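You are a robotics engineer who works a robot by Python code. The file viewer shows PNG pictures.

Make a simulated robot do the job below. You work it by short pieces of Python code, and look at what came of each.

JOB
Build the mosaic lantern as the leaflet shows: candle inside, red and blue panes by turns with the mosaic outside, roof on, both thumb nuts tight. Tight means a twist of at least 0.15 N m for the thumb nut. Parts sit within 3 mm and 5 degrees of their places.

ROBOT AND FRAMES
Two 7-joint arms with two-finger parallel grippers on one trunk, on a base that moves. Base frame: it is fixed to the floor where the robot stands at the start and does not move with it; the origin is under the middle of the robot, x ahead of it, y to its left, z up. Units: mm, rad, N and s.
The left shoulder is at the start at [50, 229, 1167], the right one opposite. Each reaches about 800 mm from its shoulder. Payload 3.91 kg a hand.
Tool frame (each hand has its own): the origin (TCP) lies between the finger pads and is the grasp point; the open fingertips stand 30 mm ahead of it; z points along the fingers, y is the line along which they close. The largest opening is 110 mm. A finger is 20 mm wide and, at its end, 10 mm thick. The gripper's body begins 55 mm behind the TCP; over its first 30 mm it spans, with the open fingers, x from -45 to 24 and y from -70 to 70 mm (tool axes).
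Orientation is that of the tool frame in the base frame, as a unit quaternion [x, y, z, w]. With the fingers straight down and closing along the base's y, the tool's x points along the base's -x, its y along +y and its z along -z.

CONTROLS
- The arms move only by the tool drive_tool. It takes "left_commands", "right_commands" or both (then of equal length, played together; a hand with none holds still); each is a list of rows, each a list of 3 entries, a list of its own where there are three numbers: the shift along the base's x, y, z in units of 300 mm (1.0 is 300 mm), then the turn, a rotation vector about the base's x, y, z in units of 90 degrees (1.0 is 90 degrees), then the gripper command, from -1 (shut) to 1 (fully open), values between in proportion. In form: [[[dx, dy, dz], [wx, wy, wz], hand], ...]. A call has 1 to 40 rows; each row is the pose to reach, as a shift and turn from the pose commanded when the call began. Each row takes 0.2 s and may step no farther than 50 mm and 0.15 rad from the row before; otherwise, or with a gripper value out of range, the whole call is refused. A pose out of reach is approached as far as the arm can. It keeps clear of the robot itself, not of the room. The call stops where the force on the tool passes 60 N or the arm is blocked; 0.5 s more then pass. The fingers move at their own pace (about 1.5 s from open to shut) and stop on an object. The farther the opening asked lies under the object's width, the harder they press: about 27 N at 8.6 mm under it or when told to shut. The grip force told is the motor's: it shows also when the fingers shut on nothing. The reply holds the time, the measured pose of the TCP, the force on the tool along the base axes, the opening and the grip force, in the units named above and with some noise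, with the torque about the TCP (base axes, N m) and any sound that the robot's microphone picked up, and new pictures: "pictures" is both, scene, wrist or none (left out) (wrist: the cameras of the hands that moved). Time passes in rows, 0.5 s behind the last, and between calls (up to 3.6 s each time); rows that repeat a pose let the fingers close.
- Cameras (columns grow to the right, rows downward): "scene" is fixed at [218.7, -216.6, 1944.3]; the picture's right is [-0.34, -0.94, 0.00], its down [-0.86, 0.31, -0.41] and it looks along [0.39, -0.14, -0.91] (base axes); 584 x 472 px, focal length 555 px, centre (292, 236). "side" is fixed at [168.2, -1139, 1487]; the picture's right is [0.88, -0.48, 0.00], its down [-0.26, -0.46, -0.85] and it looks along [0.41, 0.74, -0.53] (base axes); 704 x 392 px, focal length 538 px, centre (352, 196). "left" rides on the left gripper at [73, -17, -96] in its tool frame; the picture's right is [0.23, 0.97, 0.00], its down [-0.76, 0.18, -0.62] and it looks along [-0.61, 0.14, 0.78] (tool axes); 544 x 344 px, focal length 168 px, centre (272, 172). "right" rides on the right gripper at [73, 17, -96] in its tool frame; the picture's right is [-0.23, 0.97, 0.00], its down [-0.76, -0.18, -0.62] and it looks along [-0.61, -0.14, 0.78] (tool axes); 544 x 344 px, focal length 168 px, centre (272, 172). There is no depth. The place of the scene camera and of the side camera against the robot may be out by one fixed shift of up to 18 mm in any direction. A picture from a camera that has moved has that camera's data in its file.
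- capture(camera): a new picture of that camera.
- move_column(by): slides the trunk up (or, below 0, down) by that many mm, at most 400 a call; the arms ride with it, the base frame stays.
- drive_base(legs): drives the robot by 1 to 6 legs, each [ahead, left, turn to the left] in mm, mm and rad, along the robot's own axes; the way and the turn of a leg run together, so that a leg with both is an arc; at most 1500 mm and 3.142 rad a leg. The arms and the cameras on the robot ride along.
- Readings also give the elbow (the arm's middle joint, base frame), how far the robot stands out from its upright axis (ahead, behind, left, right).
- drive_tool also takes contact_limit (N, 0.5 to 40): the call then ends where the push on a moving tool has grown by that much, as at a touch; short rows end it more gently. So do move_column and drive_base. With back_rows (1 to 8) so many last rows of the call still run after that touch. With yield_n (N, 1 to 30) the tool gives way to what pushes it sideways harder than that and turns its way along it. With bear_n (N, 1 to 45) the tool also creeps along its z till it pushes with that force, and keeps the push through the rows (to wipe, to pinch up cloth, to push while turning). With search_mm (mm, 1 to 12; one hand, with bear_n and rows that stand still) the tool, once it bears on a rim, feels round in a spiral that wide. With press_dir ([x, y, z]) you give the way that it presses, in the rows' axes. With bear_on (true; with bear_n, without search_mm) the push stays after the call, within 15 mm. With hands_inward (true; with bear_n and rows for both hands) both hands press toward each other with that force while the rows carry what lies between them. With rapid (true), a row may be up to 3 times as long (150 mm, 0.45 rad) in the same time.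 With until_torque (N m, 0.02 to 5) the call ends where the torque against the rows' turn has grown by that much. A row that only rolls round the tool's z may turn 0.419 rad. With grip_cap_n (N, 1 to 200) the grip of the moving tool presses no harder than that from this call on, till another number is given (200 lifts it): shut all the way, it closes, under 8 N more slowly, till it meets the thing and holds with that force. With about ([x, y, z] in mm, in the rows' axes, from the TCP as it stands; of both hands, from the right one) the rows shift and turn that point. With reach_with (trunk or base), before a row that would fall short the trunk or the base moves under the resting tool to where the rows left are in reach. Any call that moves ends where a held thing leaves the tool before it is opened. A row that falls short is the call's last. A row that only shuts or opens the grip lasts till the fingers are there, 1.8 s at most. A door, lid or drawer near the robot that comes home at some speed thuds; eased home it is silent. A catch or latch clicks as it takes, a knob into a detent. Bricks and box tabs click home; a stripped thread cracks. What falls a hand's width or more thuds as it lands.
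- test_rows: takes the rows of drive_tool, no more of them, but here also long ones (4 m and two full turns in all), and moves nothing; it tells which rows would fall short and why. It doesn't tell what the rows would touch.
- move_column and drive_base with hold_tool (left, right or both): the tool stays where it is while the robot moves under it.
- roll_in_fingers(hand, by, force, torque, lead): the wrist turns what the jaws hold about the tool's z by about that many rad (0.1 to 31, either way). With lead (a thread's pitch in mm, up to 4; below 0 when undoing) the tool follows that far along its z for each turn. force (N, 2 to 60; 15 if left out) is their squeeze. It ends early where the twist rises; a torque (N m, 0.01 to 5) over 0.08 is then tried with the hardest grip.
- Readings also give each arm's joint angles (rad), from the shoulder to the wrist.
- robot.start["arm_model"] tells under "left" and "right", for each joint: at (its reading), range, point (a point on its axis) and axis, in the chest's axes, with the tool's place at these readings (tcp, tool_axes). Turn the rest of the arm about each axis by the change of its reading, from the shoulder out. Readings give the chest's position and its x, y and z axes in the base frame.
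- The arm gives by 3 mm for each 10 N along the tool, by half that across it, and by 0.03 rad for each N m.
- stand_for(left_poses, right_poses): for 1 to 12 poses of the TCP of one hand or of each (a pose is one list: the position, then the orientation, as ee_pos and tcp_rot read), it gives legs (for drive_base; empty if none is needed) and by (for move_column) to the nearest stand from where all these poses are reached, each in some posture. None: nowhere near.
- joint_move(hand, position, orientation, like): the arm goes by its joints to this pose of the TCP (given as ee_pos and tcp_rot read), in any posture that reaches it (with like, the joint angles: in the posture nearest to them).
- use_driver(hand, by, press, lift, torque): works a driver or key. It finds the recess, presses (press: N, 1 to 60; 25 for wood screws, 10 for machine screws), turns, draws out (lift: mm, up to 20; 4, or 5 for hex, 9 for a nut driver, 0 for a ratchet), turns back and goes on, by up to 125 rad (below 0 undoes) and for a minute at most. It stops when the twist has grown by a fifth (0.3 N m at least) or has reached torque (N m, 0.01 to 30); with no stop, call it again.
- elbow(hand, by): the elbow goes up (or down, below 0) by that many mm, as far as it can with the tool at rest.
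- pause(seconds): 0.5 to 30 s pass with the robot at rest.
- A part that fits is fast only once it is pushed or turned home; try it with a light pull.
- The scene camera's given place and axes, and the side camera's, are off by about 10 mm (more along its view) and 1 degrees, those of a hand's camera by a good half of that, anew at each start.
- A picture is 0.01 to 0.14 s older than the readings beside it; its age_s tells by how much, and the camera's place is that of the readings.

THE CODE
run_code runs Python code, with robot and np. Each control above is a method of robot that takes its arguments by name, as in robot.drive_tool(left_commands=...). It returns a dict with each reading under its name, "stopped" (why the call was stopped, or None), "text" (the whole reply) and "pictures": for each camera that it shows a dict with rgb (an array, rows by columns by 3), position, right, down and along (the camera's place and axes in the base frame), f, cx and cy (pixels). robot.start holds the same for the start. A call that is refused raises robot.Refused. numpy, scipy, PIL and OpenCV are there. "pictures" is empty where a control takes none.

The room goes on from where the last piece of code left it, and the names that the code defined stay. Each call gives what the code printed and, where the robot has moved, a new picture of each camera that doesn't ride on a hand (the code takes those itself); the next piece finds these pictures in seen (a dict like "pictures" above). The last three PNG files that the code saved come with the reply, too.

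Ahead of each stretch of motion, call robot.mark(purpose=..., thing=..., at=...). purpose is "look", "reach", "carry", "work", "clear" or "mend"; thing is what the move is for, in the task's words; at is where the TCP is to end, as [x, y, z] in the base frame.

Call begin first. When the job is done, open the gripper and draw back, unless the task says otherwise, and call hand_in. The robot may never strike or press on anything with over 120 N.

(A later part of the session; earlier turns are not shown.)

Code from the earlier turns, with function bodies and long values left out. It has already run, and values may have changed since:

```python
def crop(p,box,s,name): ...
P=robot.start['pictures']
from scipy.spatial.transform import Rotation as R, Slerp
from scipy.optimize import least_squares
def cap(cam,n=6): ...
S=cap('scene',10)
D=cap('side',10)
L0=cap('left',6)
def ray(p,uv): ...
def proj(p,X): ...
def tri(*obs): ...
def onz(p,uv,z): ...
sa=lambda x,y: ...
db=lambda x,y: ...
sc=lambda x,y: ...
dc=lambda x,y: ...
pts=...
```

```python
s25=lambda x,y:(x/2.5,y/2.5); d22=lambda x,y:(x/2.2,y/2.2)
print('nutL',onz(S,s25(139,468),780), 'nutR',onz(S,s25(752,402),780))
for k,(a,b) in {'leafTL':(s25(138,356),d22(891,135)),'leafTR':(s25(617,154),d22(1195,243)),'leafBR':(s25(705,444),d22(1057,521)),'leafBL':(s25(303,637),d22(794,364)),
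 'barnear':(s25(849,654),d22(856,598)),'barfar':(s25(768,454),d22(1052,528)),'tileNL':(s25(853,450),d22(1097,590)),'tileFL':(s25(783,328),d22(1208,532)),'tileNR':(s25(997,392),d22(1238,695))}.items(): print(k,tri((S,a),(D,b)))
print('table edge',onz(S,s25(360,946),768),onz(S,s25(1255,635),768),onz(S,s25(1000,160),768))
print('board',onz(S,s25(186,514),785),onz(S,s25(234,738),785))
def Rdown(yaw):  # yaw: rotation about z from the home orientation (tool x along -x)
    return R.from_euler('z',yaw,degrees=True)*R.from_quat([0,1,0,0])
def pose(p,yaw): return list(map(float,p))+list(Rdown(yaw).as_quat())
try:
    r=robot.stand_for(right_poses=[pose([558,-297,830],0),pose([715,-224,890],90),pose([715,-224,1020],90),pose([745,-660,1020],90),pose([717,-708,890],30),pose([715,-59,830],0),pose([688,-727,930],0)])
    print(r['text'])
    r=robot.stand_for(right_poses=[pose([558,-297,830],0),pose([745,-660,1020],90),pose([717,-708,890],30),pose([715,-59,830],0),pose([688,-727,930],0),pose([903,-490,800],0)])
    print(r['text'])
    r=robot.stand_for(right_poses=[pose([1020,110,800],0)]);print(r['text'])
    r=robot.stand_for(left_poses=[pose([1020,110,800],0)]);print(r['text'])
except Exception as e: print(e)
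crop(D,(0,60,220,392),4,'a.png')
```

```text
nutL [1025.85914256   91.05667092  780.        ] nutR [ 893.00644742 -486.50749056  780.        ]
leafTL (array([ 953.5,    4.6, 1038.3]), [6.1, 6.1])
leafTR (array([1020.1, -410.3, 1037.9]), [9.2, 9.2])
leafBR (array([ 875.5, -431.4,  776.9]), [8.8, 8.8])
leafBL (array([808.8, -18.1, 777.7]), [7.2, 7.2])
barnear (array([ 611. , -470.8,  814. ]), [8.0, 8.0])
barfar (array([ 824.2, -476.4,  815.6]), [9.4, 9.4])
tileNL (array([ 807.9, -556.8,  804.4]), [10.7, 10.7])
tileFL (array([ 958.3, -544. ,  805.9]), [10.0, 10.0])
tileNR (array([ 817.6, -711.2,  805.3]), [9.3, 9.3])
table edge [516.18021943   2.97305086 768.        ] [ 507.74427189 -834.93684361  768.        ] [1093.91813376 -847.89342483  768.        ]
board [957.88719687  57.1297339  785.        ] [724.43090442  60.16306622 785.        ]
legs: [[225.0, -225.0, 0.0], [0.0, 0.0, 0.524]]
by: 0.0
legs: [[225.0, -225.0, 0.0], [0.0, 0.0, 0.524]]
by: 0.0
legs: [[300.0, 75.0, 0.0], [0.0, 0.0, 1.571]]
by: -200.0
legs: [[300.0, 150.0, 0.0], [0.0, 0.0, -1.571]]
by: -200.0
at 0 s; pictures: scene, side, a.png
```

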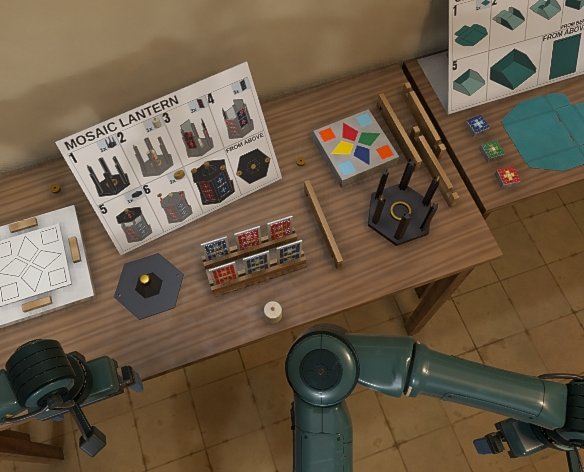

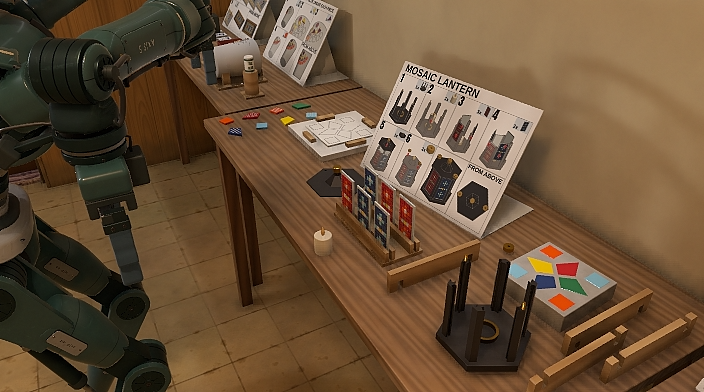

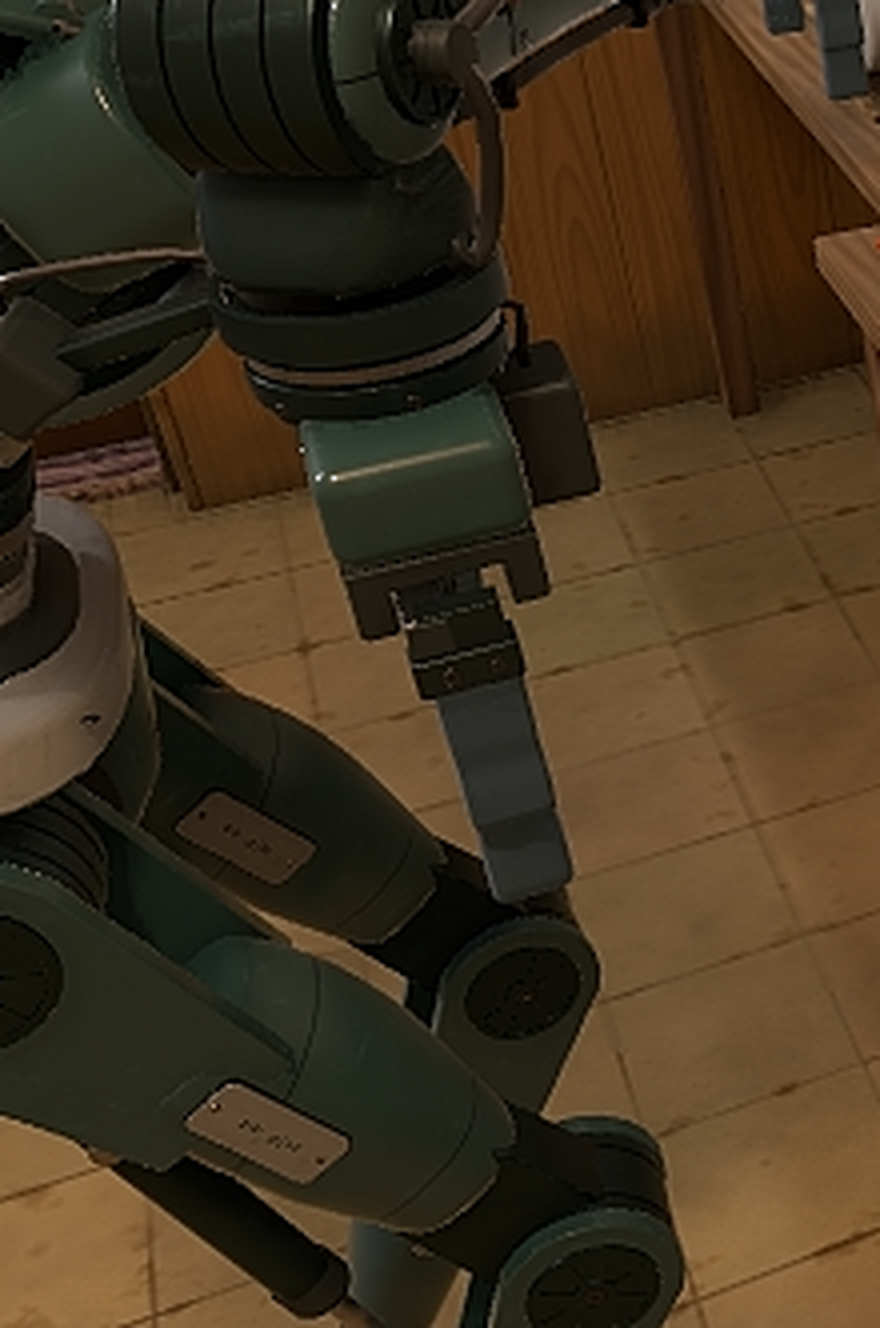

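```python
print(S['r'])
for i in range(5):
    p=robot.capture(camera='right')['pictures']['right']; print(p['position'],p['right'],p['along'])
AM=robot.start['arm_model']
def fk(h,q,pts=False):
    m=AM[h]; Rm=np.eye(3); t=np.zeros(3); P=[]
    for i in range(7):
        a=np.array(m['axis'][i]);a/=np.linalg.norm(a);c=np.array(m['point'][i])
        P.append(Rm@c+t)
        Ri=R.from_rotvec(a*(q[i]-m['at'][i])).as_matrix()
        t=Rm@(c-Ri@c)+t; Rm=Rm@Ri
    p=Rm@np.array(m['tcp'])+t; A=Rm@np.array(m['tool_axes']).T
    return (p,A,np.array(P)) if pts else (p,A)
def ik(h,p,Rt,base,q0=None,cz=1167):
    m=AM[h]; q0=np.array(m['at'] if q0 is None else q0)
    Rb=R.from_euler('z',base[2],degrees=True)
    pc=Rb.inv().apply(np.array(p,float)-[base[0],base[1],cz]); Rc=Rb.inv()*Rt
    lo,hi=np.array(m['range']).T
    def f(q):
        a,A=fk(h,q)
        return np.r_[a-pc,300*(R.from_matrix(A)*Rc.inv()).as_rotvec(),2*(q-q0)[:6]]
    s=least_squares(f,np.clip(q0,lo+.031,hi-.031),bounds=(lo+.03,hi-.03))
    return s.x.round(2),round(float(np.linalg.norm(s.fun[:6])),1),(Rb.apply(fk(h,s.x,True)[2][3])+[base[0],base[1],cz]).round()
for base in [(290,-200,0),(270,-230,15),(260,-230,25)]:
    print(base)
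    for n,p,y in [('candle',[558,-297,840],0),('p1',[656,-224,900],90),('p1',[656,-224,900],-90),('p1up',[715,-224,1030],90),('p3',[656,-372,1030],90),('lan',[690,-660,900],0),('far',[717,-708,1030],30),('roof',[715,-59,835],0),('nutR',[898,-488,802],90)]:
        print(n,y,*ik('right',p,Rdown(y),base))
```

```text
{'stopped': None, 'text': 'taken', 'taken': ''}
[  91.7 -554.7 1219.2] [ 2.276e-01  9.738e-01 -6.000e-04] [ 0.6063 -0.1421 -0.7824]
[  91.7 -554.7 1219.2] [ 2.276e-01  9.738e-01 -6.000e-04] [ 0.6063 -0.1421 -0.7824]
[  91.7 -554.7 1219.2] [ 2.276e-01  9.738e-01 -6.000e-04] [ 0.6063 -0.1421 -0.7824]
[  91.7 -554.7 1219.2] [ 2.276e-01  9.738e-01 -6.000e-04] [ 0.6063 -0.1421 -0.7824]
[  91.7 -554.7 1219.2] [ 2.276e-01  9.738e-01 -6.000e-04] [ 0.6063 -0.1421 -0.7824]
(290, -200, 0)
candle 0 [ 1.91 -0.37  2.54  2.42  1.9   1.09  1.14] 188.4 [ 622. -327. 1248.]
p1 90 [ 1.37 -0.37  2.54  0.06  0.65  1.68  1.91] 210.0 [ 624. -327. 1092.]
p1 -90 [ 2.05 -0.37  2.54  2.2   1.68  1.13  2.97] 256.4 [ 607. -327. 1289.]
p1up 90 [ 1.7  -0.37  2.54  0.06  0.74  1.91  1.92] 166.2 [ 633. -327. 1190.]
p3 90 [ 2.52 -0.37  2.54  2.05  0.94  1.09  0.55] 124.0 [ 524. -327. 1395.]
lan 0 [ 1.57 -0.25  1.82  1.73  1.61  1.33  1.66] 0.0 [ 645. -372. 1163.]
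far 30 [ 1.76 -0.11  1.63  1.51  1.38  1.55  1.22] 0.0 [ 645. -416. 1224.]
roof 0 [ 1.2  -0.37  2.54  0.07  0.93  1.26  2.97] 233.1 [ 607. -327. 1044.]
nutR 90 [ 1.33 -0.23  1.76  0.69  1.54  1.24  1.1 ] 0.1 [ 636. -377. 1090.]
(270, -230, 15)
candle 0 [ 1.91 -0.37  2.54  2.43  1.93  1.04  1.38] 151.7 [ 623. -267. 1249.]
p1 90 [ 2.02 -0.37  2.54  1.8   1.27  1.08  0.74] 186.1 [ 613. -270. 1280.]
p1 -90 [ 2.07 -0.37  2.54  2.34  1.86  1.06  2.97] 209.6 [ 607. -271. 1293.]
p1up 90 [ 2.22 -0.37  2.54  1.36  0.87  1.4   1.3 ] 154.5 [ 586. -277. 1331.]
p3 90 [ 2.61 -0.37  2.54  2.23  0.91  0.94  0.72] 70.5 [ 507. -298. 1412.]
lan 0 [ 1.6  -0.02  1.84  1.89  1.63  1.3   1.53] 0.0 [ 681. -371. 1171.]
far 30 [1.8  0.1  1.59 1.68 1.35 1.5  1.11] 0.0 [ 679. -410. 1235.]
roof 0 [ 1.47 -0.37  2.54  0.63  1.09  1.15  2.97] 198.8 [ 631. -265. 1120.]
nutR 90 [ 1.36 -0.15  1.84  1.02  1.6   1.21  0.92] 0.0 [ 662. -335. 1098.]
(260, -230, 25)
candle 0 [ 1.89 -0.37  2.54  2.48  2.01  1.01  1.47] 109.6 [ 616. -204. 1244.]
p1 90 [ 2.11 -0.37  2.54  2.03  1.37  0.95  0.69] 132.3 [ 595. -214. 1303.]
p1 -90 [ 2.08 -0.37  2.54  2.44  1.99  1.    2.97] 164.4 [ 598. -213. 1295.]
p1up 90 [ 2.4  -0.37  2.54  1.78  0.89  1.16  1.18] 102.2 [ 550. -235. 1371.]
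p3 90 [ 1.44 -0.37  1.24  2.29  1.46  1.98  0.09] 103.6 [ 628. -206. 1136.]
lan 0 [1.63 0.24 1.86 1.91 1.61 1.27 1.43] 0.0 [ 709. -374. 1180.]
far 30 [1.85 0.33 1.55 1.7  1.32 1.47 1.03] 0.0 [ 703. -409. 1245.]
roof 0 [ 1.62 -0.37  2.54  0.99  1.15  1.07  2.97] 158.6 [ 625. -200. 1166.]
nutR 90 [1.38 0.   1.89 1.17 1.63 1.2  0.79] 0.0 [ 685. -306. 1101.]
at 0 s; pictures: none, as the robot has not moved
```

```python
qn=np.array([1.5,0.7,-1.5,1.6,-1.4,1.5,-1.0])
for base in [(290,-200,0),(280,-230,10),(270,-230,15),(260,-230,25)]:
    print(base)
    for n,p,y in [('candle',[558,-297,840],0),('candleup',[558,-297,980],0),('p1',[656,-224,900],90),('p1',[656,-224,900],-90),('p1up',[715,-224,1030],90),('p3',[656,-372,1030],90),('p3',[656,-372,1030],-90),('lan',[690,-660,900],0),('lan',[690,-660,900],90),('far',[717,-708,1030],30),('roof',[715,-59,835],0),('nutR',[898,-488,802],90)]:
        print(n,y,*ik('right',p,Rdown(y),base,qn))
```

```text
(290, -200, 0)
candle 0 [ 1.28  0.61 -1.84  2.29 -2.04  1.42 -1.39] 0.0 [ 592. -591. 1085.]
candleup 0 [ 1.57  0.63 -1.55  2.41 -1.56  1.58 -1.35] 0.0 [ 603. -594. 1166.]
p1 90 [ 1.82  0.23 -2.09  1.98 -1.57  1.06 -2.97] 24.5 [ 638. -483. 1234.]
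p1 -90 [ 1.44  0.37 -1.69  1.91 -1.74  1.46 -0.01] 0.0 [ 634. -522. 1127.]
p1up 90 [ 1.61  0.32 -1.45  1.9  -1.57  1.71 -2.97] 71.5 [ 640. -506. 1181.]
p3 90 [ 1.37  0.67 -1.12  2.3  -1.52  1.98 -2.97] 78.0 [ 590. -608. 1124.]
p3 -90 [ 1.65  0.87 -1.47  2.15 -1.44  1.68 -0.28] 0.0 [ 554. -653. 1186.]
lan 0 [ 1.39  1.42 -1.61  1.73 -1.63  1.36 -2.82] 0.0 [ 405. -732. 1154.]
lan 90 [ 1.85  1.05 -2.54  2.18 -2.34  1.09 -2.97] 212.4 [ 502. -692. 1196.]
far 30 [ 2.32  1.34 -2.3   1.86 -1.57  1.54 -2.97] 109.4 [ 412. -727. 1216.]
roof 0 [ 1.33 -0.23 -1.75  1.07 -1.72  1.35 -1.8 ] 0.0 [ 628. -339. 1093.]
nutR 90 [ 1.67  0.53 -2.54  1.56 -2.2   0.55 -2.97] 169.1 [ 613. -576. 1179.]
(280, -230, 10)
candle 0 [ 1.27  0.68 -1.84  2.33 -2.07  1.42 -1.24] 0.0 [ 637. -582. 1086.]
candleup 0 [ 1.56  0.7  -1.55  2.46 -1.56  1.59 -1.2 ] 0.0 [ 648. -584. 1165.]
p1 90 [ 1.76  0.39 -2.03  1.98 -1.58  1.15 -2.97] 6.1 [ 672. -497. 1213.]
p1 -90 [ 1.44  0.48 -1.68  1.97 -1.75  1.46  0.11] 0.0 [ 668. -522. 1127.]
p1up 90 [ 1.56  0.44 -1.39  1.91 -1.57  1.76 -2.97] 49.5 [ 673. -511. 1167.]
p3 90 [ 1.3   0.83 -1.04  2.33 -1.5   1.98 -2.97] 52.2 [ 621. -622. 1118.]
p3 -90 [ 1.64  1.01 -1.45  2.24 -1.43  1.69 -0.15] 0.0 [ 591. -663. 1182.]
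lan 0 [ 1.37  1.66 -1.64  1.88 -1.63  1.31 -2.74] 0.0 [ 415. -754. 1167.]
lan 90 [ 1.84  1.24 -2.54  2.26 -2.33  1.21 -2.97] 204.6 [ 530. -712. 1181.]
far 30 [ 0.53  1.67 -0.45  1.94 -1.57  1.65 -2.97] 94.2 [ 427. -751. 1195.]
roof 0 [ 1.34 -0.1  -1.74  1.12 -1.72  1.35 -1.72] 0.0 [ 653. -345. 1095.]
nutR 90 [ 1.68  0.7  -2.54  1.62 -2.17  0.61 -2.97] 154.8 [ 643. -592. 1178.]
(270, -230, 15)
candle 0 [ 1.25  0.78 -1.84  2.37 -2.09  1.41 -1.22] 0.0 [ 643. -579. 1089.]
candleup 0 [ 1.55  0.8  -1.54  2.48 -1.56  1.6  -1.2 ] 5.2 [ 654. -580. 1163.]
p1 90 [ 1.76  0.51 -2.05  2.02 -1.58  1.15 -2.97] 2.0 [ 679. -497. 1212.]
p1 -90 [ 1.43  0.6  -1.68  2.01 -1.75  1.46  0.13] 0.0 [ 674. -522. 1128.]
p1up 90 [ 1.53  0.55 -1.35  1.94 -1.57  1.78 -2.97] 45.1 [ 680. -509. 1161.]
p3 90 [ 1.26  0.94 -0.98  2.37 -1.48  1.98 -2.97] 50.7 [ 624. -621. 1117.]
p3 -90 [ 1.63  1.13 -1.44  2.28 -1.43  1.7  -0.15] 0.0 [ 592. -663. 1179.]
lan 0 [ 1.37  1.78 -1.65  1.89 -1.62  1.29 -2.77] 0.0 [ 415. -747. 1174.]
lan 90 [ 1.79  1.36 -2.54  2.26 -2.4   1.22 -2.97] 211.8 [ 530. -709. 1168.]
far 30 [ 1.03  1.76 -0.96  1.96 -1.57  1.64 -2.97] 98.8 [ 427. -743. 1199.]
roof 0 [ 1.35  0.02 -1.73  1.19 -1.72  1.34 -1.67] 0.0 [ 666. -347. 1096.]
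nutR 90 [ 1.68  0.81 -2.54  1.63 -2.19  0.62 -2.97] 154.5 [ 648. -590. 1174.]
(260, -230, 25)
candle 0 [ 1.21  1.   -1.85  2.47 -2.15  1.38 -1.15] 0.0 [ 662. -571. 1097.]
candleup 0 [ 1.52  0.98 -1.51  2.48 -1.51  1.62 -1.2 ] 32.8 [ 677. -561. 1159.]
p1 90 [ 1.41  0.84 -1.67  2.14 -1.78  1.45 -2.95] 0.0 [ 693. -520. 1130.]
p1 -90 [ 1.41  0.84 -1.67  2.14 -1.78  1.45  0.19] 0.0 [ 693. -520. 1130.]
p1up 90 [ 1.44  0.78 -1.23  2.04 -1.57  1.85 -2.97] 32.4 [ 699. -504. 1142.]
p3 90 [ 1.06  1.18 -0.75  2.46 -1.44  1.98 -2.97] 46.6 [ 631. -620. 1116.]
p3 -90 [ 1.62  1.41 -1.4   2.38 -1.41  1.71 -0.15] 0.0 [ 592. -662. 1174.]
lan 0 [ 1.36  2.04 -1.71  1.91 -1.59  1.23 -2.84] 0.0 [ 414. -726. 1189.]
lan 90 [-0.57  2.47 -0.97  1.91 -2.76 -0.42 -2.6 ] 0.1 [ 611. -546. 1357.]
far 30 [ 1.23  2.01 -1.22  2.01 -1.57  1.59 -2.97] 111.1 [ 428. -723. 1212.]
roof 0 [ 1.35  0.27 -1.71  1.38 -1.74  1.33 -1.56] 0.0 [ 698. -350. 1098.]
nutR 90 [ 1.65  1.05 -2.54  1.66 -2.26  0.63 -2.97] 153.2 [ 662. -586. 1164.]
at 0 s; pictures: none, as the robot has not moved
```

```python
ST={k:v for k,v in robot.start.items() if k not in('pictures','arm_model')}
GR={'left':1.0,'right':1.0}; LOG=[]
def upd(r):
    ST.update({k:v for k,v in r.items() if k!='pictures'}); LOG.append({k:v for k,v in r.items() if k!='pictures'}); return r
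def cur(h): return np.array(ST[h+'_ee_pos'],float),R.from_quat(ST[h+'_tcp_rot'])
def g_of(w): return float(np.clip(w/55-1,-1,1))
def yaw_of(Rt):
    x=Rt.apply([1,0,0]); return np.degrees(np.arctan2(-x[1],-x[0]))
def show(h,r=None):
    p,Rt=cur(h); z=Rt.apply([0,0,1])
    print(h,'t',ST['t'],'pos',p,'yaw %.2f'%yaw_of(Rt),'tilt',np.degrees(z[:2]).round(2),'F',ST[h+'_wrist_force'],'T',ST[h+'_wrist_torque'],'w',ST[h+'_width'],'gf',ST[h+'_grip_force'],'q',ST[h+'_joint angles'],'stopped',ST['stopped'])
def poly(pts,rad):
    pts=[np.array(p,float) for p in pts]; out=[pts[0]]
    for i in range(1,len(pts)-1):
        a,b,c=pts[i-1:i+2]; rr=rad[i-1] if hasattr(rad,'__len__') else rad
        la,lc=np.linalg.norm(a-b),np.linalg.norm(c-b)
        p0=b+(a-b)/la*min(rr,la*(.5 if i>1 else 1)); p2=b+(c-b)/lc*min(rr,lc*(.5 if i<len(pts)-2 else 1))
        out+=list(np.linspace(out[-1],p0,60))[1:]
        out+=[(1-t)**2*p0+2*t*(1-t)*b+t*t*p2 for t in np.linspace(0,1,40)[1:]]
    out+=list(np.linspace(out[-1],pts[-1],60))[1:]
    return np.array(out)
def plan(h,way,Rt=None,w=None,turn=None,rad=40,v=42,wv=0.135,rspan=(0,1),gspan=(0,.6),hold=0,start=None,acc=14,vend=3):
    """rows for a flowing path through way[]; turn = rough yaw change (deg) that picks the way round"""
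    p0,R0=cur(h) if start is None else start
    C=poly([p0]+list(way),rad); ds=np.linalg.norm(np.diff(C,axis=0),axis=1); Ltot=ds.sum()
    u=np.r_[0,np.cumsum(ds)]/Ltot if Ltot>1e-6 else np.linspace(0,1,len(C))
    if Rt is None: Rt=R0
    dy=(yaw_of(Rt)-yaw_of(R0)+180)%360-180
    if turn is not None: dy+=360*round((turn-dy)/360)
    rest=(Rt*(R.from_euler('z',dy,degrees=True)*R0).inv()).as_rotvec()
    ru=np.clip((u-rspan[0])/(rspan[1]-rspan[0]),0,1); ru=.6*ru+.4*ru*ru*(3-2*ru)
    ang=np.hypot(np.radians(dy),np.linalg.norm(rest))
    dl=np.maximum(ds,np.diff(ru)*ang*v/wv)+1e-9; l=np.r_[0,np.cumsum(dl)]; lm=(l[1:]+l[:-1])/2
    sp=np.minimum(v,np.minimum(np.sqrt(9+2*acc*lm),np.sqrt(vend**2+2*acc*(l[-1]-lm))))
    T=np.r_[0,np.cumsum(dl/sp)]; n=max(1,int(np.ceil(T[-1]))); tt=np.arange(1,n+1)/n*T[-1]
    rows=[]; g0=GR[h]; g1=g0 if w is None else g_of(w)
    for t in tt:
        p=np.array([np.interp(t,T,C[:,k]) for k in range(3)]); a=np.interp(t,T,ru); uu=np.interp(t,T,u)
        rv=(R.from_rotvec(rest*a)*R.from_euler('z',dy*a,degrees=True)).as_rotvec()
        g=g1 if uu>=gspan[0] else g0
        rows.append([((p-p0)/300).tolist(),(rv/(np.pi/2)).tolist(),float(g)])
    return rows+[rows[-1]]*hold
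def run(h,rows,**kw):
    r=upd(robot.drive_tool(**{h+'_commands':rows},**kw)); GR[h]=rows[-1][2]; show(h)
    ex=[l for l in r['text'].split('\n') if not l.startswith(('t:','left_','right_','trunk','robot x','stands','chest'))]
    if ex: print(ex)
    return r
def test(h,rows): print(len(rows),robot.test_rows(**{h+'_commands':rows})['text'])
rowsL=plan('left',[[400,220,1115],[300,380,1110]],Rdown(55),rad=150)
test('left',rowsL)
print(ik('left',[300,380,1110],Rdown(55),(0,0,0)))
base1=(260,-220,10)
rel=R.from_euler('z',-10,degrees=True).apply(np.array([590,-320,1010.])-[260,-220,0]); print(rel)
print(ik('right',rel,Rdown(-100),(0,0,0),qn))
for n,p,y in [('candle',[558,-297,840],-90),('candleup',[570,-320,980],-90),('roof',[715,-59,835],-90),('roofup',[715,-100,990],-90),('nutR',[898,-488,802],-270),('s',[717,-708,1030],-330),('s',[663,-708,1030],-30)]:
    print(n,*ik('right',p,Rdown(y),base1,np.r_[qn[:6],np.clip(-2.2-np.radians(y),-2.9,2.9)]))
```

```text
13 every row is in reach
(array([ 2.06,  1.55, -1.57,  2.17, -1.27,  1.96, -1.5 ]), 0.0, array([  75.,  538., 1180.]))
[ 307.62174073 -155.78467393 1010.        ]
(array([ 1.61,  0.87, -1.48,  2.36, -1.46,  1.64,  0.1 ]), 0.0, array([ 265., -453., 1178.]))
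candle [ 1.27  0.73 -1.82  2.3  -2.04  1.4   0.24] 0.0 [ 610. -587. 1090.]
candleup [ 1.55  0.87 -1.54  2.43 -1.57  1.59  0.17] 0.0 [ 600. -619. 1164.]
roof [ 1.35 -0.08 -1.73  1.07 -1.7   1.34 -0.21] 0.0 [ 635. -340. 1095.]
roofup [ 1.61  0.1  -1.58  1.37 -1.53  1.57 -0.13] 0.0 [ 657. -395. 1179.]
nutR [ 1.28  0.64 -1.63  0.79 -1.57  1.24  1.9 ] 0.0 [ 623. -561. 1090.]
s [ 1.58  1.57 -1.42  1.57 -1.57  1.74  2.79] 0.0 [ 422. -739. 1170.]
s [ 1.56  1.74 -1.39  1.77 -1.54  1.73 -2.42] 0.0 [ 369. -747. 1171.]
at 0 s; pictures: scene, side
```

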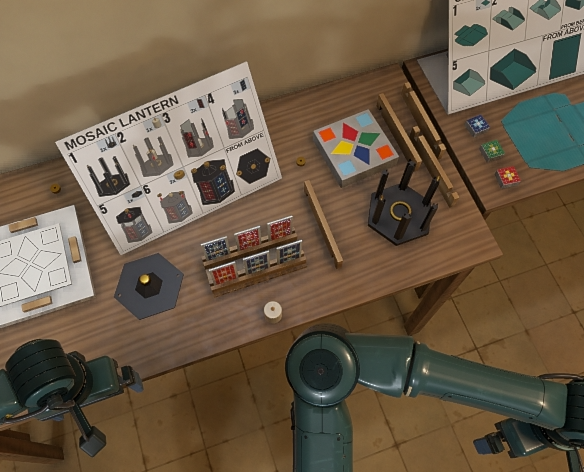

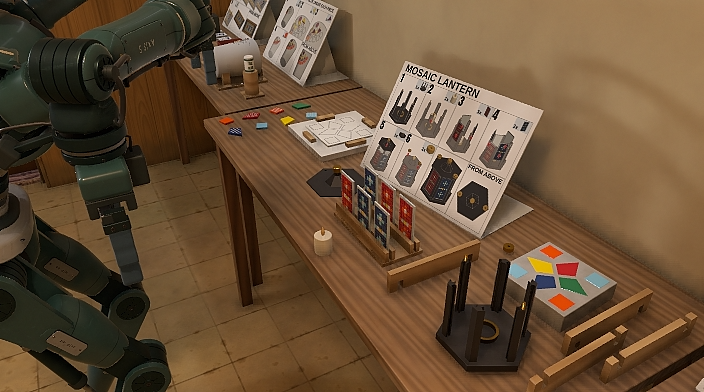

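```python
robot.mark(purpose='clear',thing='left hand out of the way of the lantern parts',at=[310,360,1060])
run('left',plan('left',[[400,220,1090],[310,360,1060]],Rdown(55),rad=150))
L1=cap('left',6)
robot.mark(purpose='reach',thing='candle',at=[590,-320,1010])
try:
    r=upd(robot.joint_move(hand='right',position=[308,-156,1010],orientation=list(Rdown(-100).as_quat()),like=[1.61,0.87,-1.48,2.36,-1.46,1.64,0.1]))
    print(r['text'])
except robot.Refused as e: print('refused',e)
```

```text
left t 2.9 pos [ 310.2  360.4 1059.1] yaw 55.03 tilt [-0.1  -0.31] F [-0.7, -0.5, -0.2] T [0.01, -0.02, 0.03] w 110.2 gf 0.0 q [2.054, 1.539, -1.749, 2.236, -1.363, 1.799, -1.461] stopped None
["left joints allow a turn about the tool's z of: [1.396, -4.363]"]
t: 11.2
left_ee_pos: [310.5, 359.9, 1059.1]
left_tcp_rot: [-0.462, 0.887, -0.001, -0.002]
left_wrist_force: [-0.4, -0.5, -0.9]
left_wrist_torque: [0.01, 0.0, 0.02]
left_width: 110.2
left_grip_force: 0.1
left_joint angles: [2.053, 1.538, -1.751, 2.236, -1.365, 1.798, -1.461]
left_elbow: [79.1, 535.2, 1176.7]
right_ee_pos: [308.2, -156.6, 1010.5]
right_tcp_rot: [0.767, 0.641, 0.0, -0.002]
right_wrist_force: [0.3, 0.1, 0.0]
right_wrist_torque: [0.02, -0.02, 0.01]
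right_width: 110.2
right_grip_force: 0.0
right_joint angles: [1.571, 0.869, -1.44, 2.358, -1.477, 1.66, 0.101]
right_elbow: [263.4, -450.6, 1170.2]
trunk travel left (down, up): [-387.0, 116.0]
robot x, y, heading: [-1.2, -1.8, -0.004]
stands out: [379.0, 295.0, 601.0, 515.0]
chest position: [1.1, 1.1, 1170.1]
chest axes: [[1.0, 0.0, 0.0], [0.0, 1.0, 0.0], [0.0, 0.0, 1.0]]
at 11 s; pictures: scene, side
```

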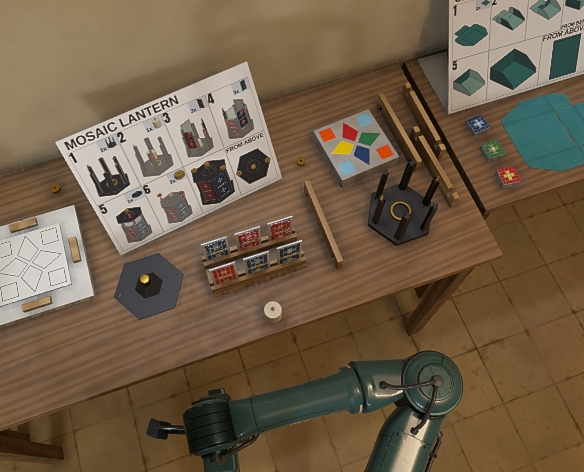

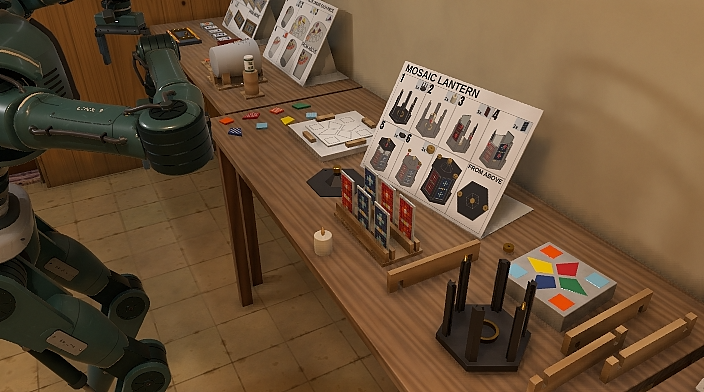

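```python
V={}
def snap(name,h='right',n=6,s=2.5,save='a.png'):
    p=cap(h,n); p['tcp'],p['Rt']=cur(h); p['q']=ST[h+'_joint angles']; p['w']=ST[h+'_width']; p['hand']=h; p['st']=dict(ST); V[name]=p
    if save: crop(p,(0,0,544,260),s,save)
    return p
snap('r1',save='b.png'); S1=cap('scene',8); D1=cap('side',8)
r=upd(robot.drive_base(legs=[[241,-241,0.178]])); print(r['text'])
print({a:b for a,b in r['pictures']['scene'].items() if a!='rgb'})
snap('r2')
```

```text
t: 14.0
left_ee_pos: [499.4, 195.6, 1059.4]
left_tcp_rot: [-0.542, 0.84, -0.001, -0.001]
left_wrist_force: [0.7, -0.4, 0.2]
left_wrist_torque: [-0.02, 0.02, 0.01]
left_width: 110.2
left_grip_force: 0.2
left_joint angles: [2.053, 1.538, -1.751, 2.236, -1.365, 1.798, -1.461]
left_elbow: [238.4, 329.6, 1178.6]
right_ee_pos: [592.2, -312.8, 1008.7]
right_tcp_rot: [0.705, 0.709, 0.0, -0.002]
right_wrist_force: [0.4, 0.8, -0.6]
right_wrist_torque: [-0.02, -0.01, -0.01]
right_width: 110.2
right_grip_force: 0.1
right_joint angles: [1.569, 0.869, -1.438, 2.356, -1.475, 1.662, 0.099]
right_elbow: [604.0, -610.1, 1167.5]
trunk travel left (down, up): [-388.0, 115.0]
robot x, y, heading: [264.3, -214.5, 0.185]
stands out: [379.0, 295.0, 601.0, 514.0]
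chest position: [260.5, -215.0, 1168.0]
chest axes: [[0.9831, 0.1832, 0.0003], [-0.1832, 0.9831, -0.0002], [-0.0004, 0.0002, 1.0]]
{'position': array([ 218.7, -216.6, 1944.3]), 'right': array([-0.3439, -0.939 ,  0.    ]), 'down': array([-0.8563,  0.3136, -0.4104]), 'along': array([ 0.3853, -0.1411, -0.9119]), 'f': 554.8, 'cx': 292.0, 'cy': 236.0, 'age_s': 0.076}
at 14 s; pictures: scene, side, b.png, a.png
```

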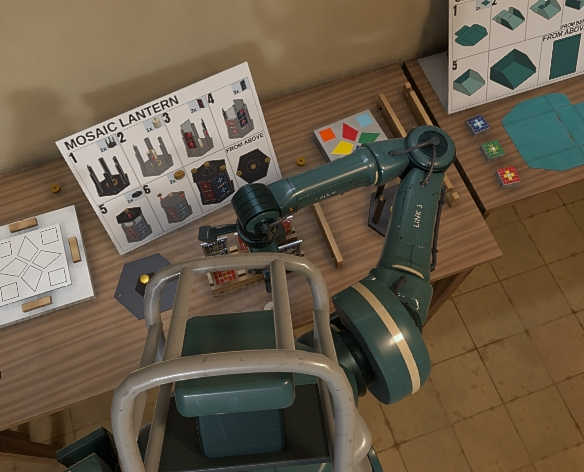

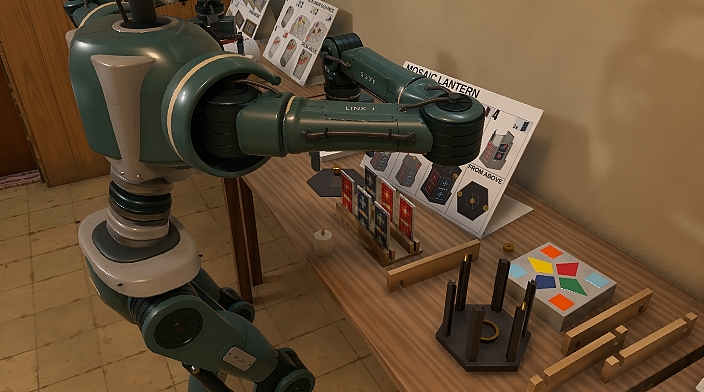

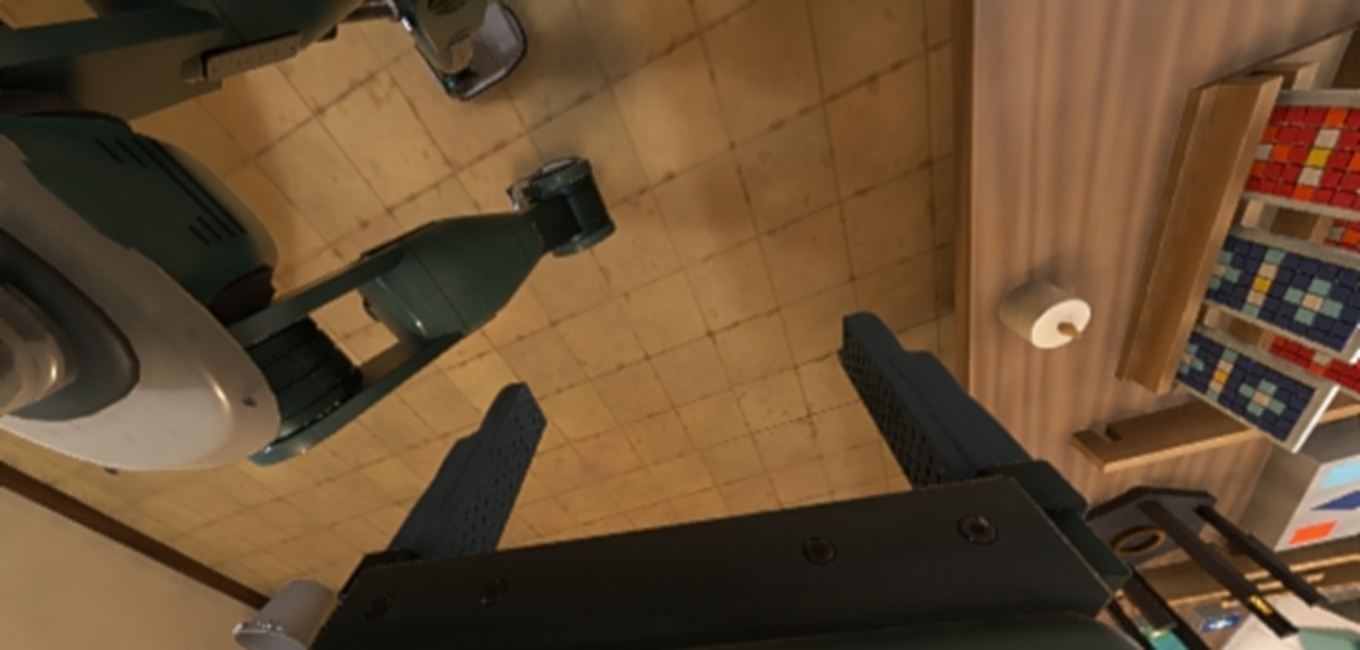

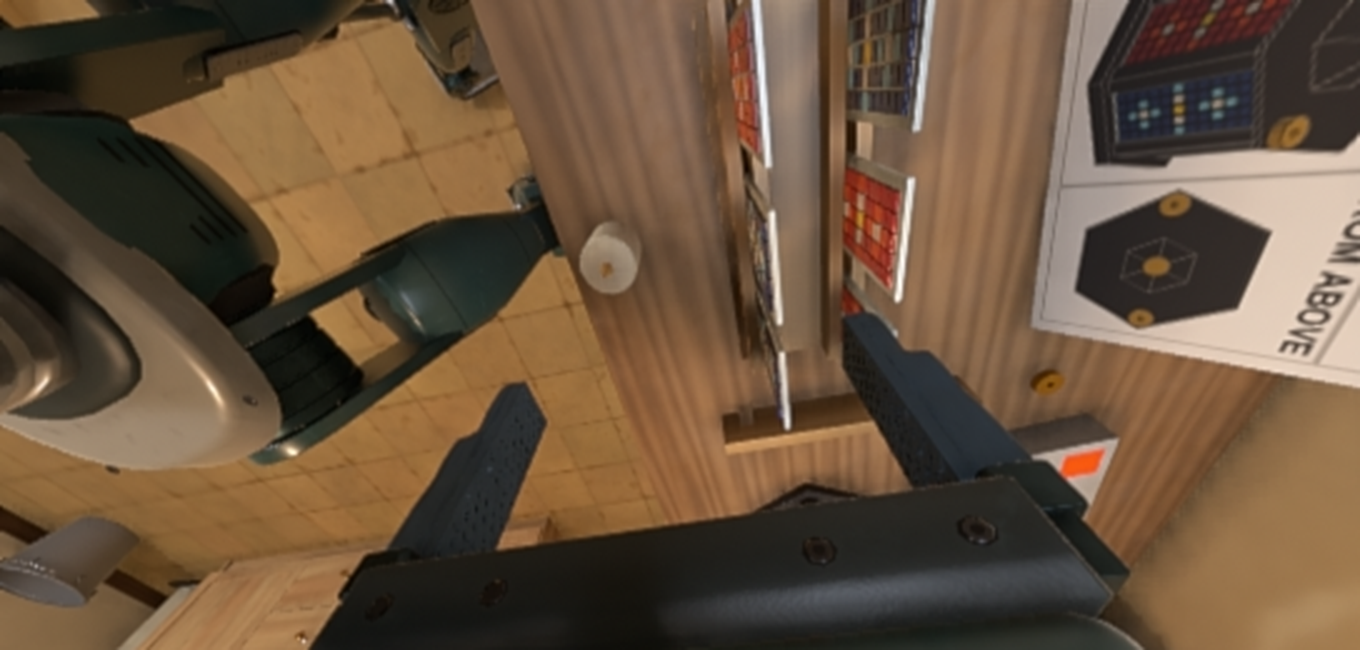

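```python
crop(V['r2'],(190,60,380,190),7,'a.png')
crop(V['r1'],(390,20,544,200),6,'b.png')
crop(L0,(40,80,260,200),6,'c.png')
for k in V:
    p=V[k]; Rc=np.array([p['right'],p['down'],p['along']]).T
    print(k,p['Rt'].inv().apply(p['position']-p['tcp']),(p['Rt'].inv().as_matrix()@Rc).T.round(4))
```

```text
r1 [ 73.02777494  16.75537694 -95.16481193] [[-0.2272  0.9738 -0.001 ]
 [-0.7613 -0.1784 -0.6235]
 [-0.6074 -0.1408  0.7818]]
r2 [ 73.17280091  18.33734183 -97.54492863] [[-0.2252  0.9743 -0.0012]
 [-0.7612 -0.1767 -0.624 ]
 [-0.6082 -0.1396  0.7815]]
at 14 s; pictures: a.png, b.png, c.png
```

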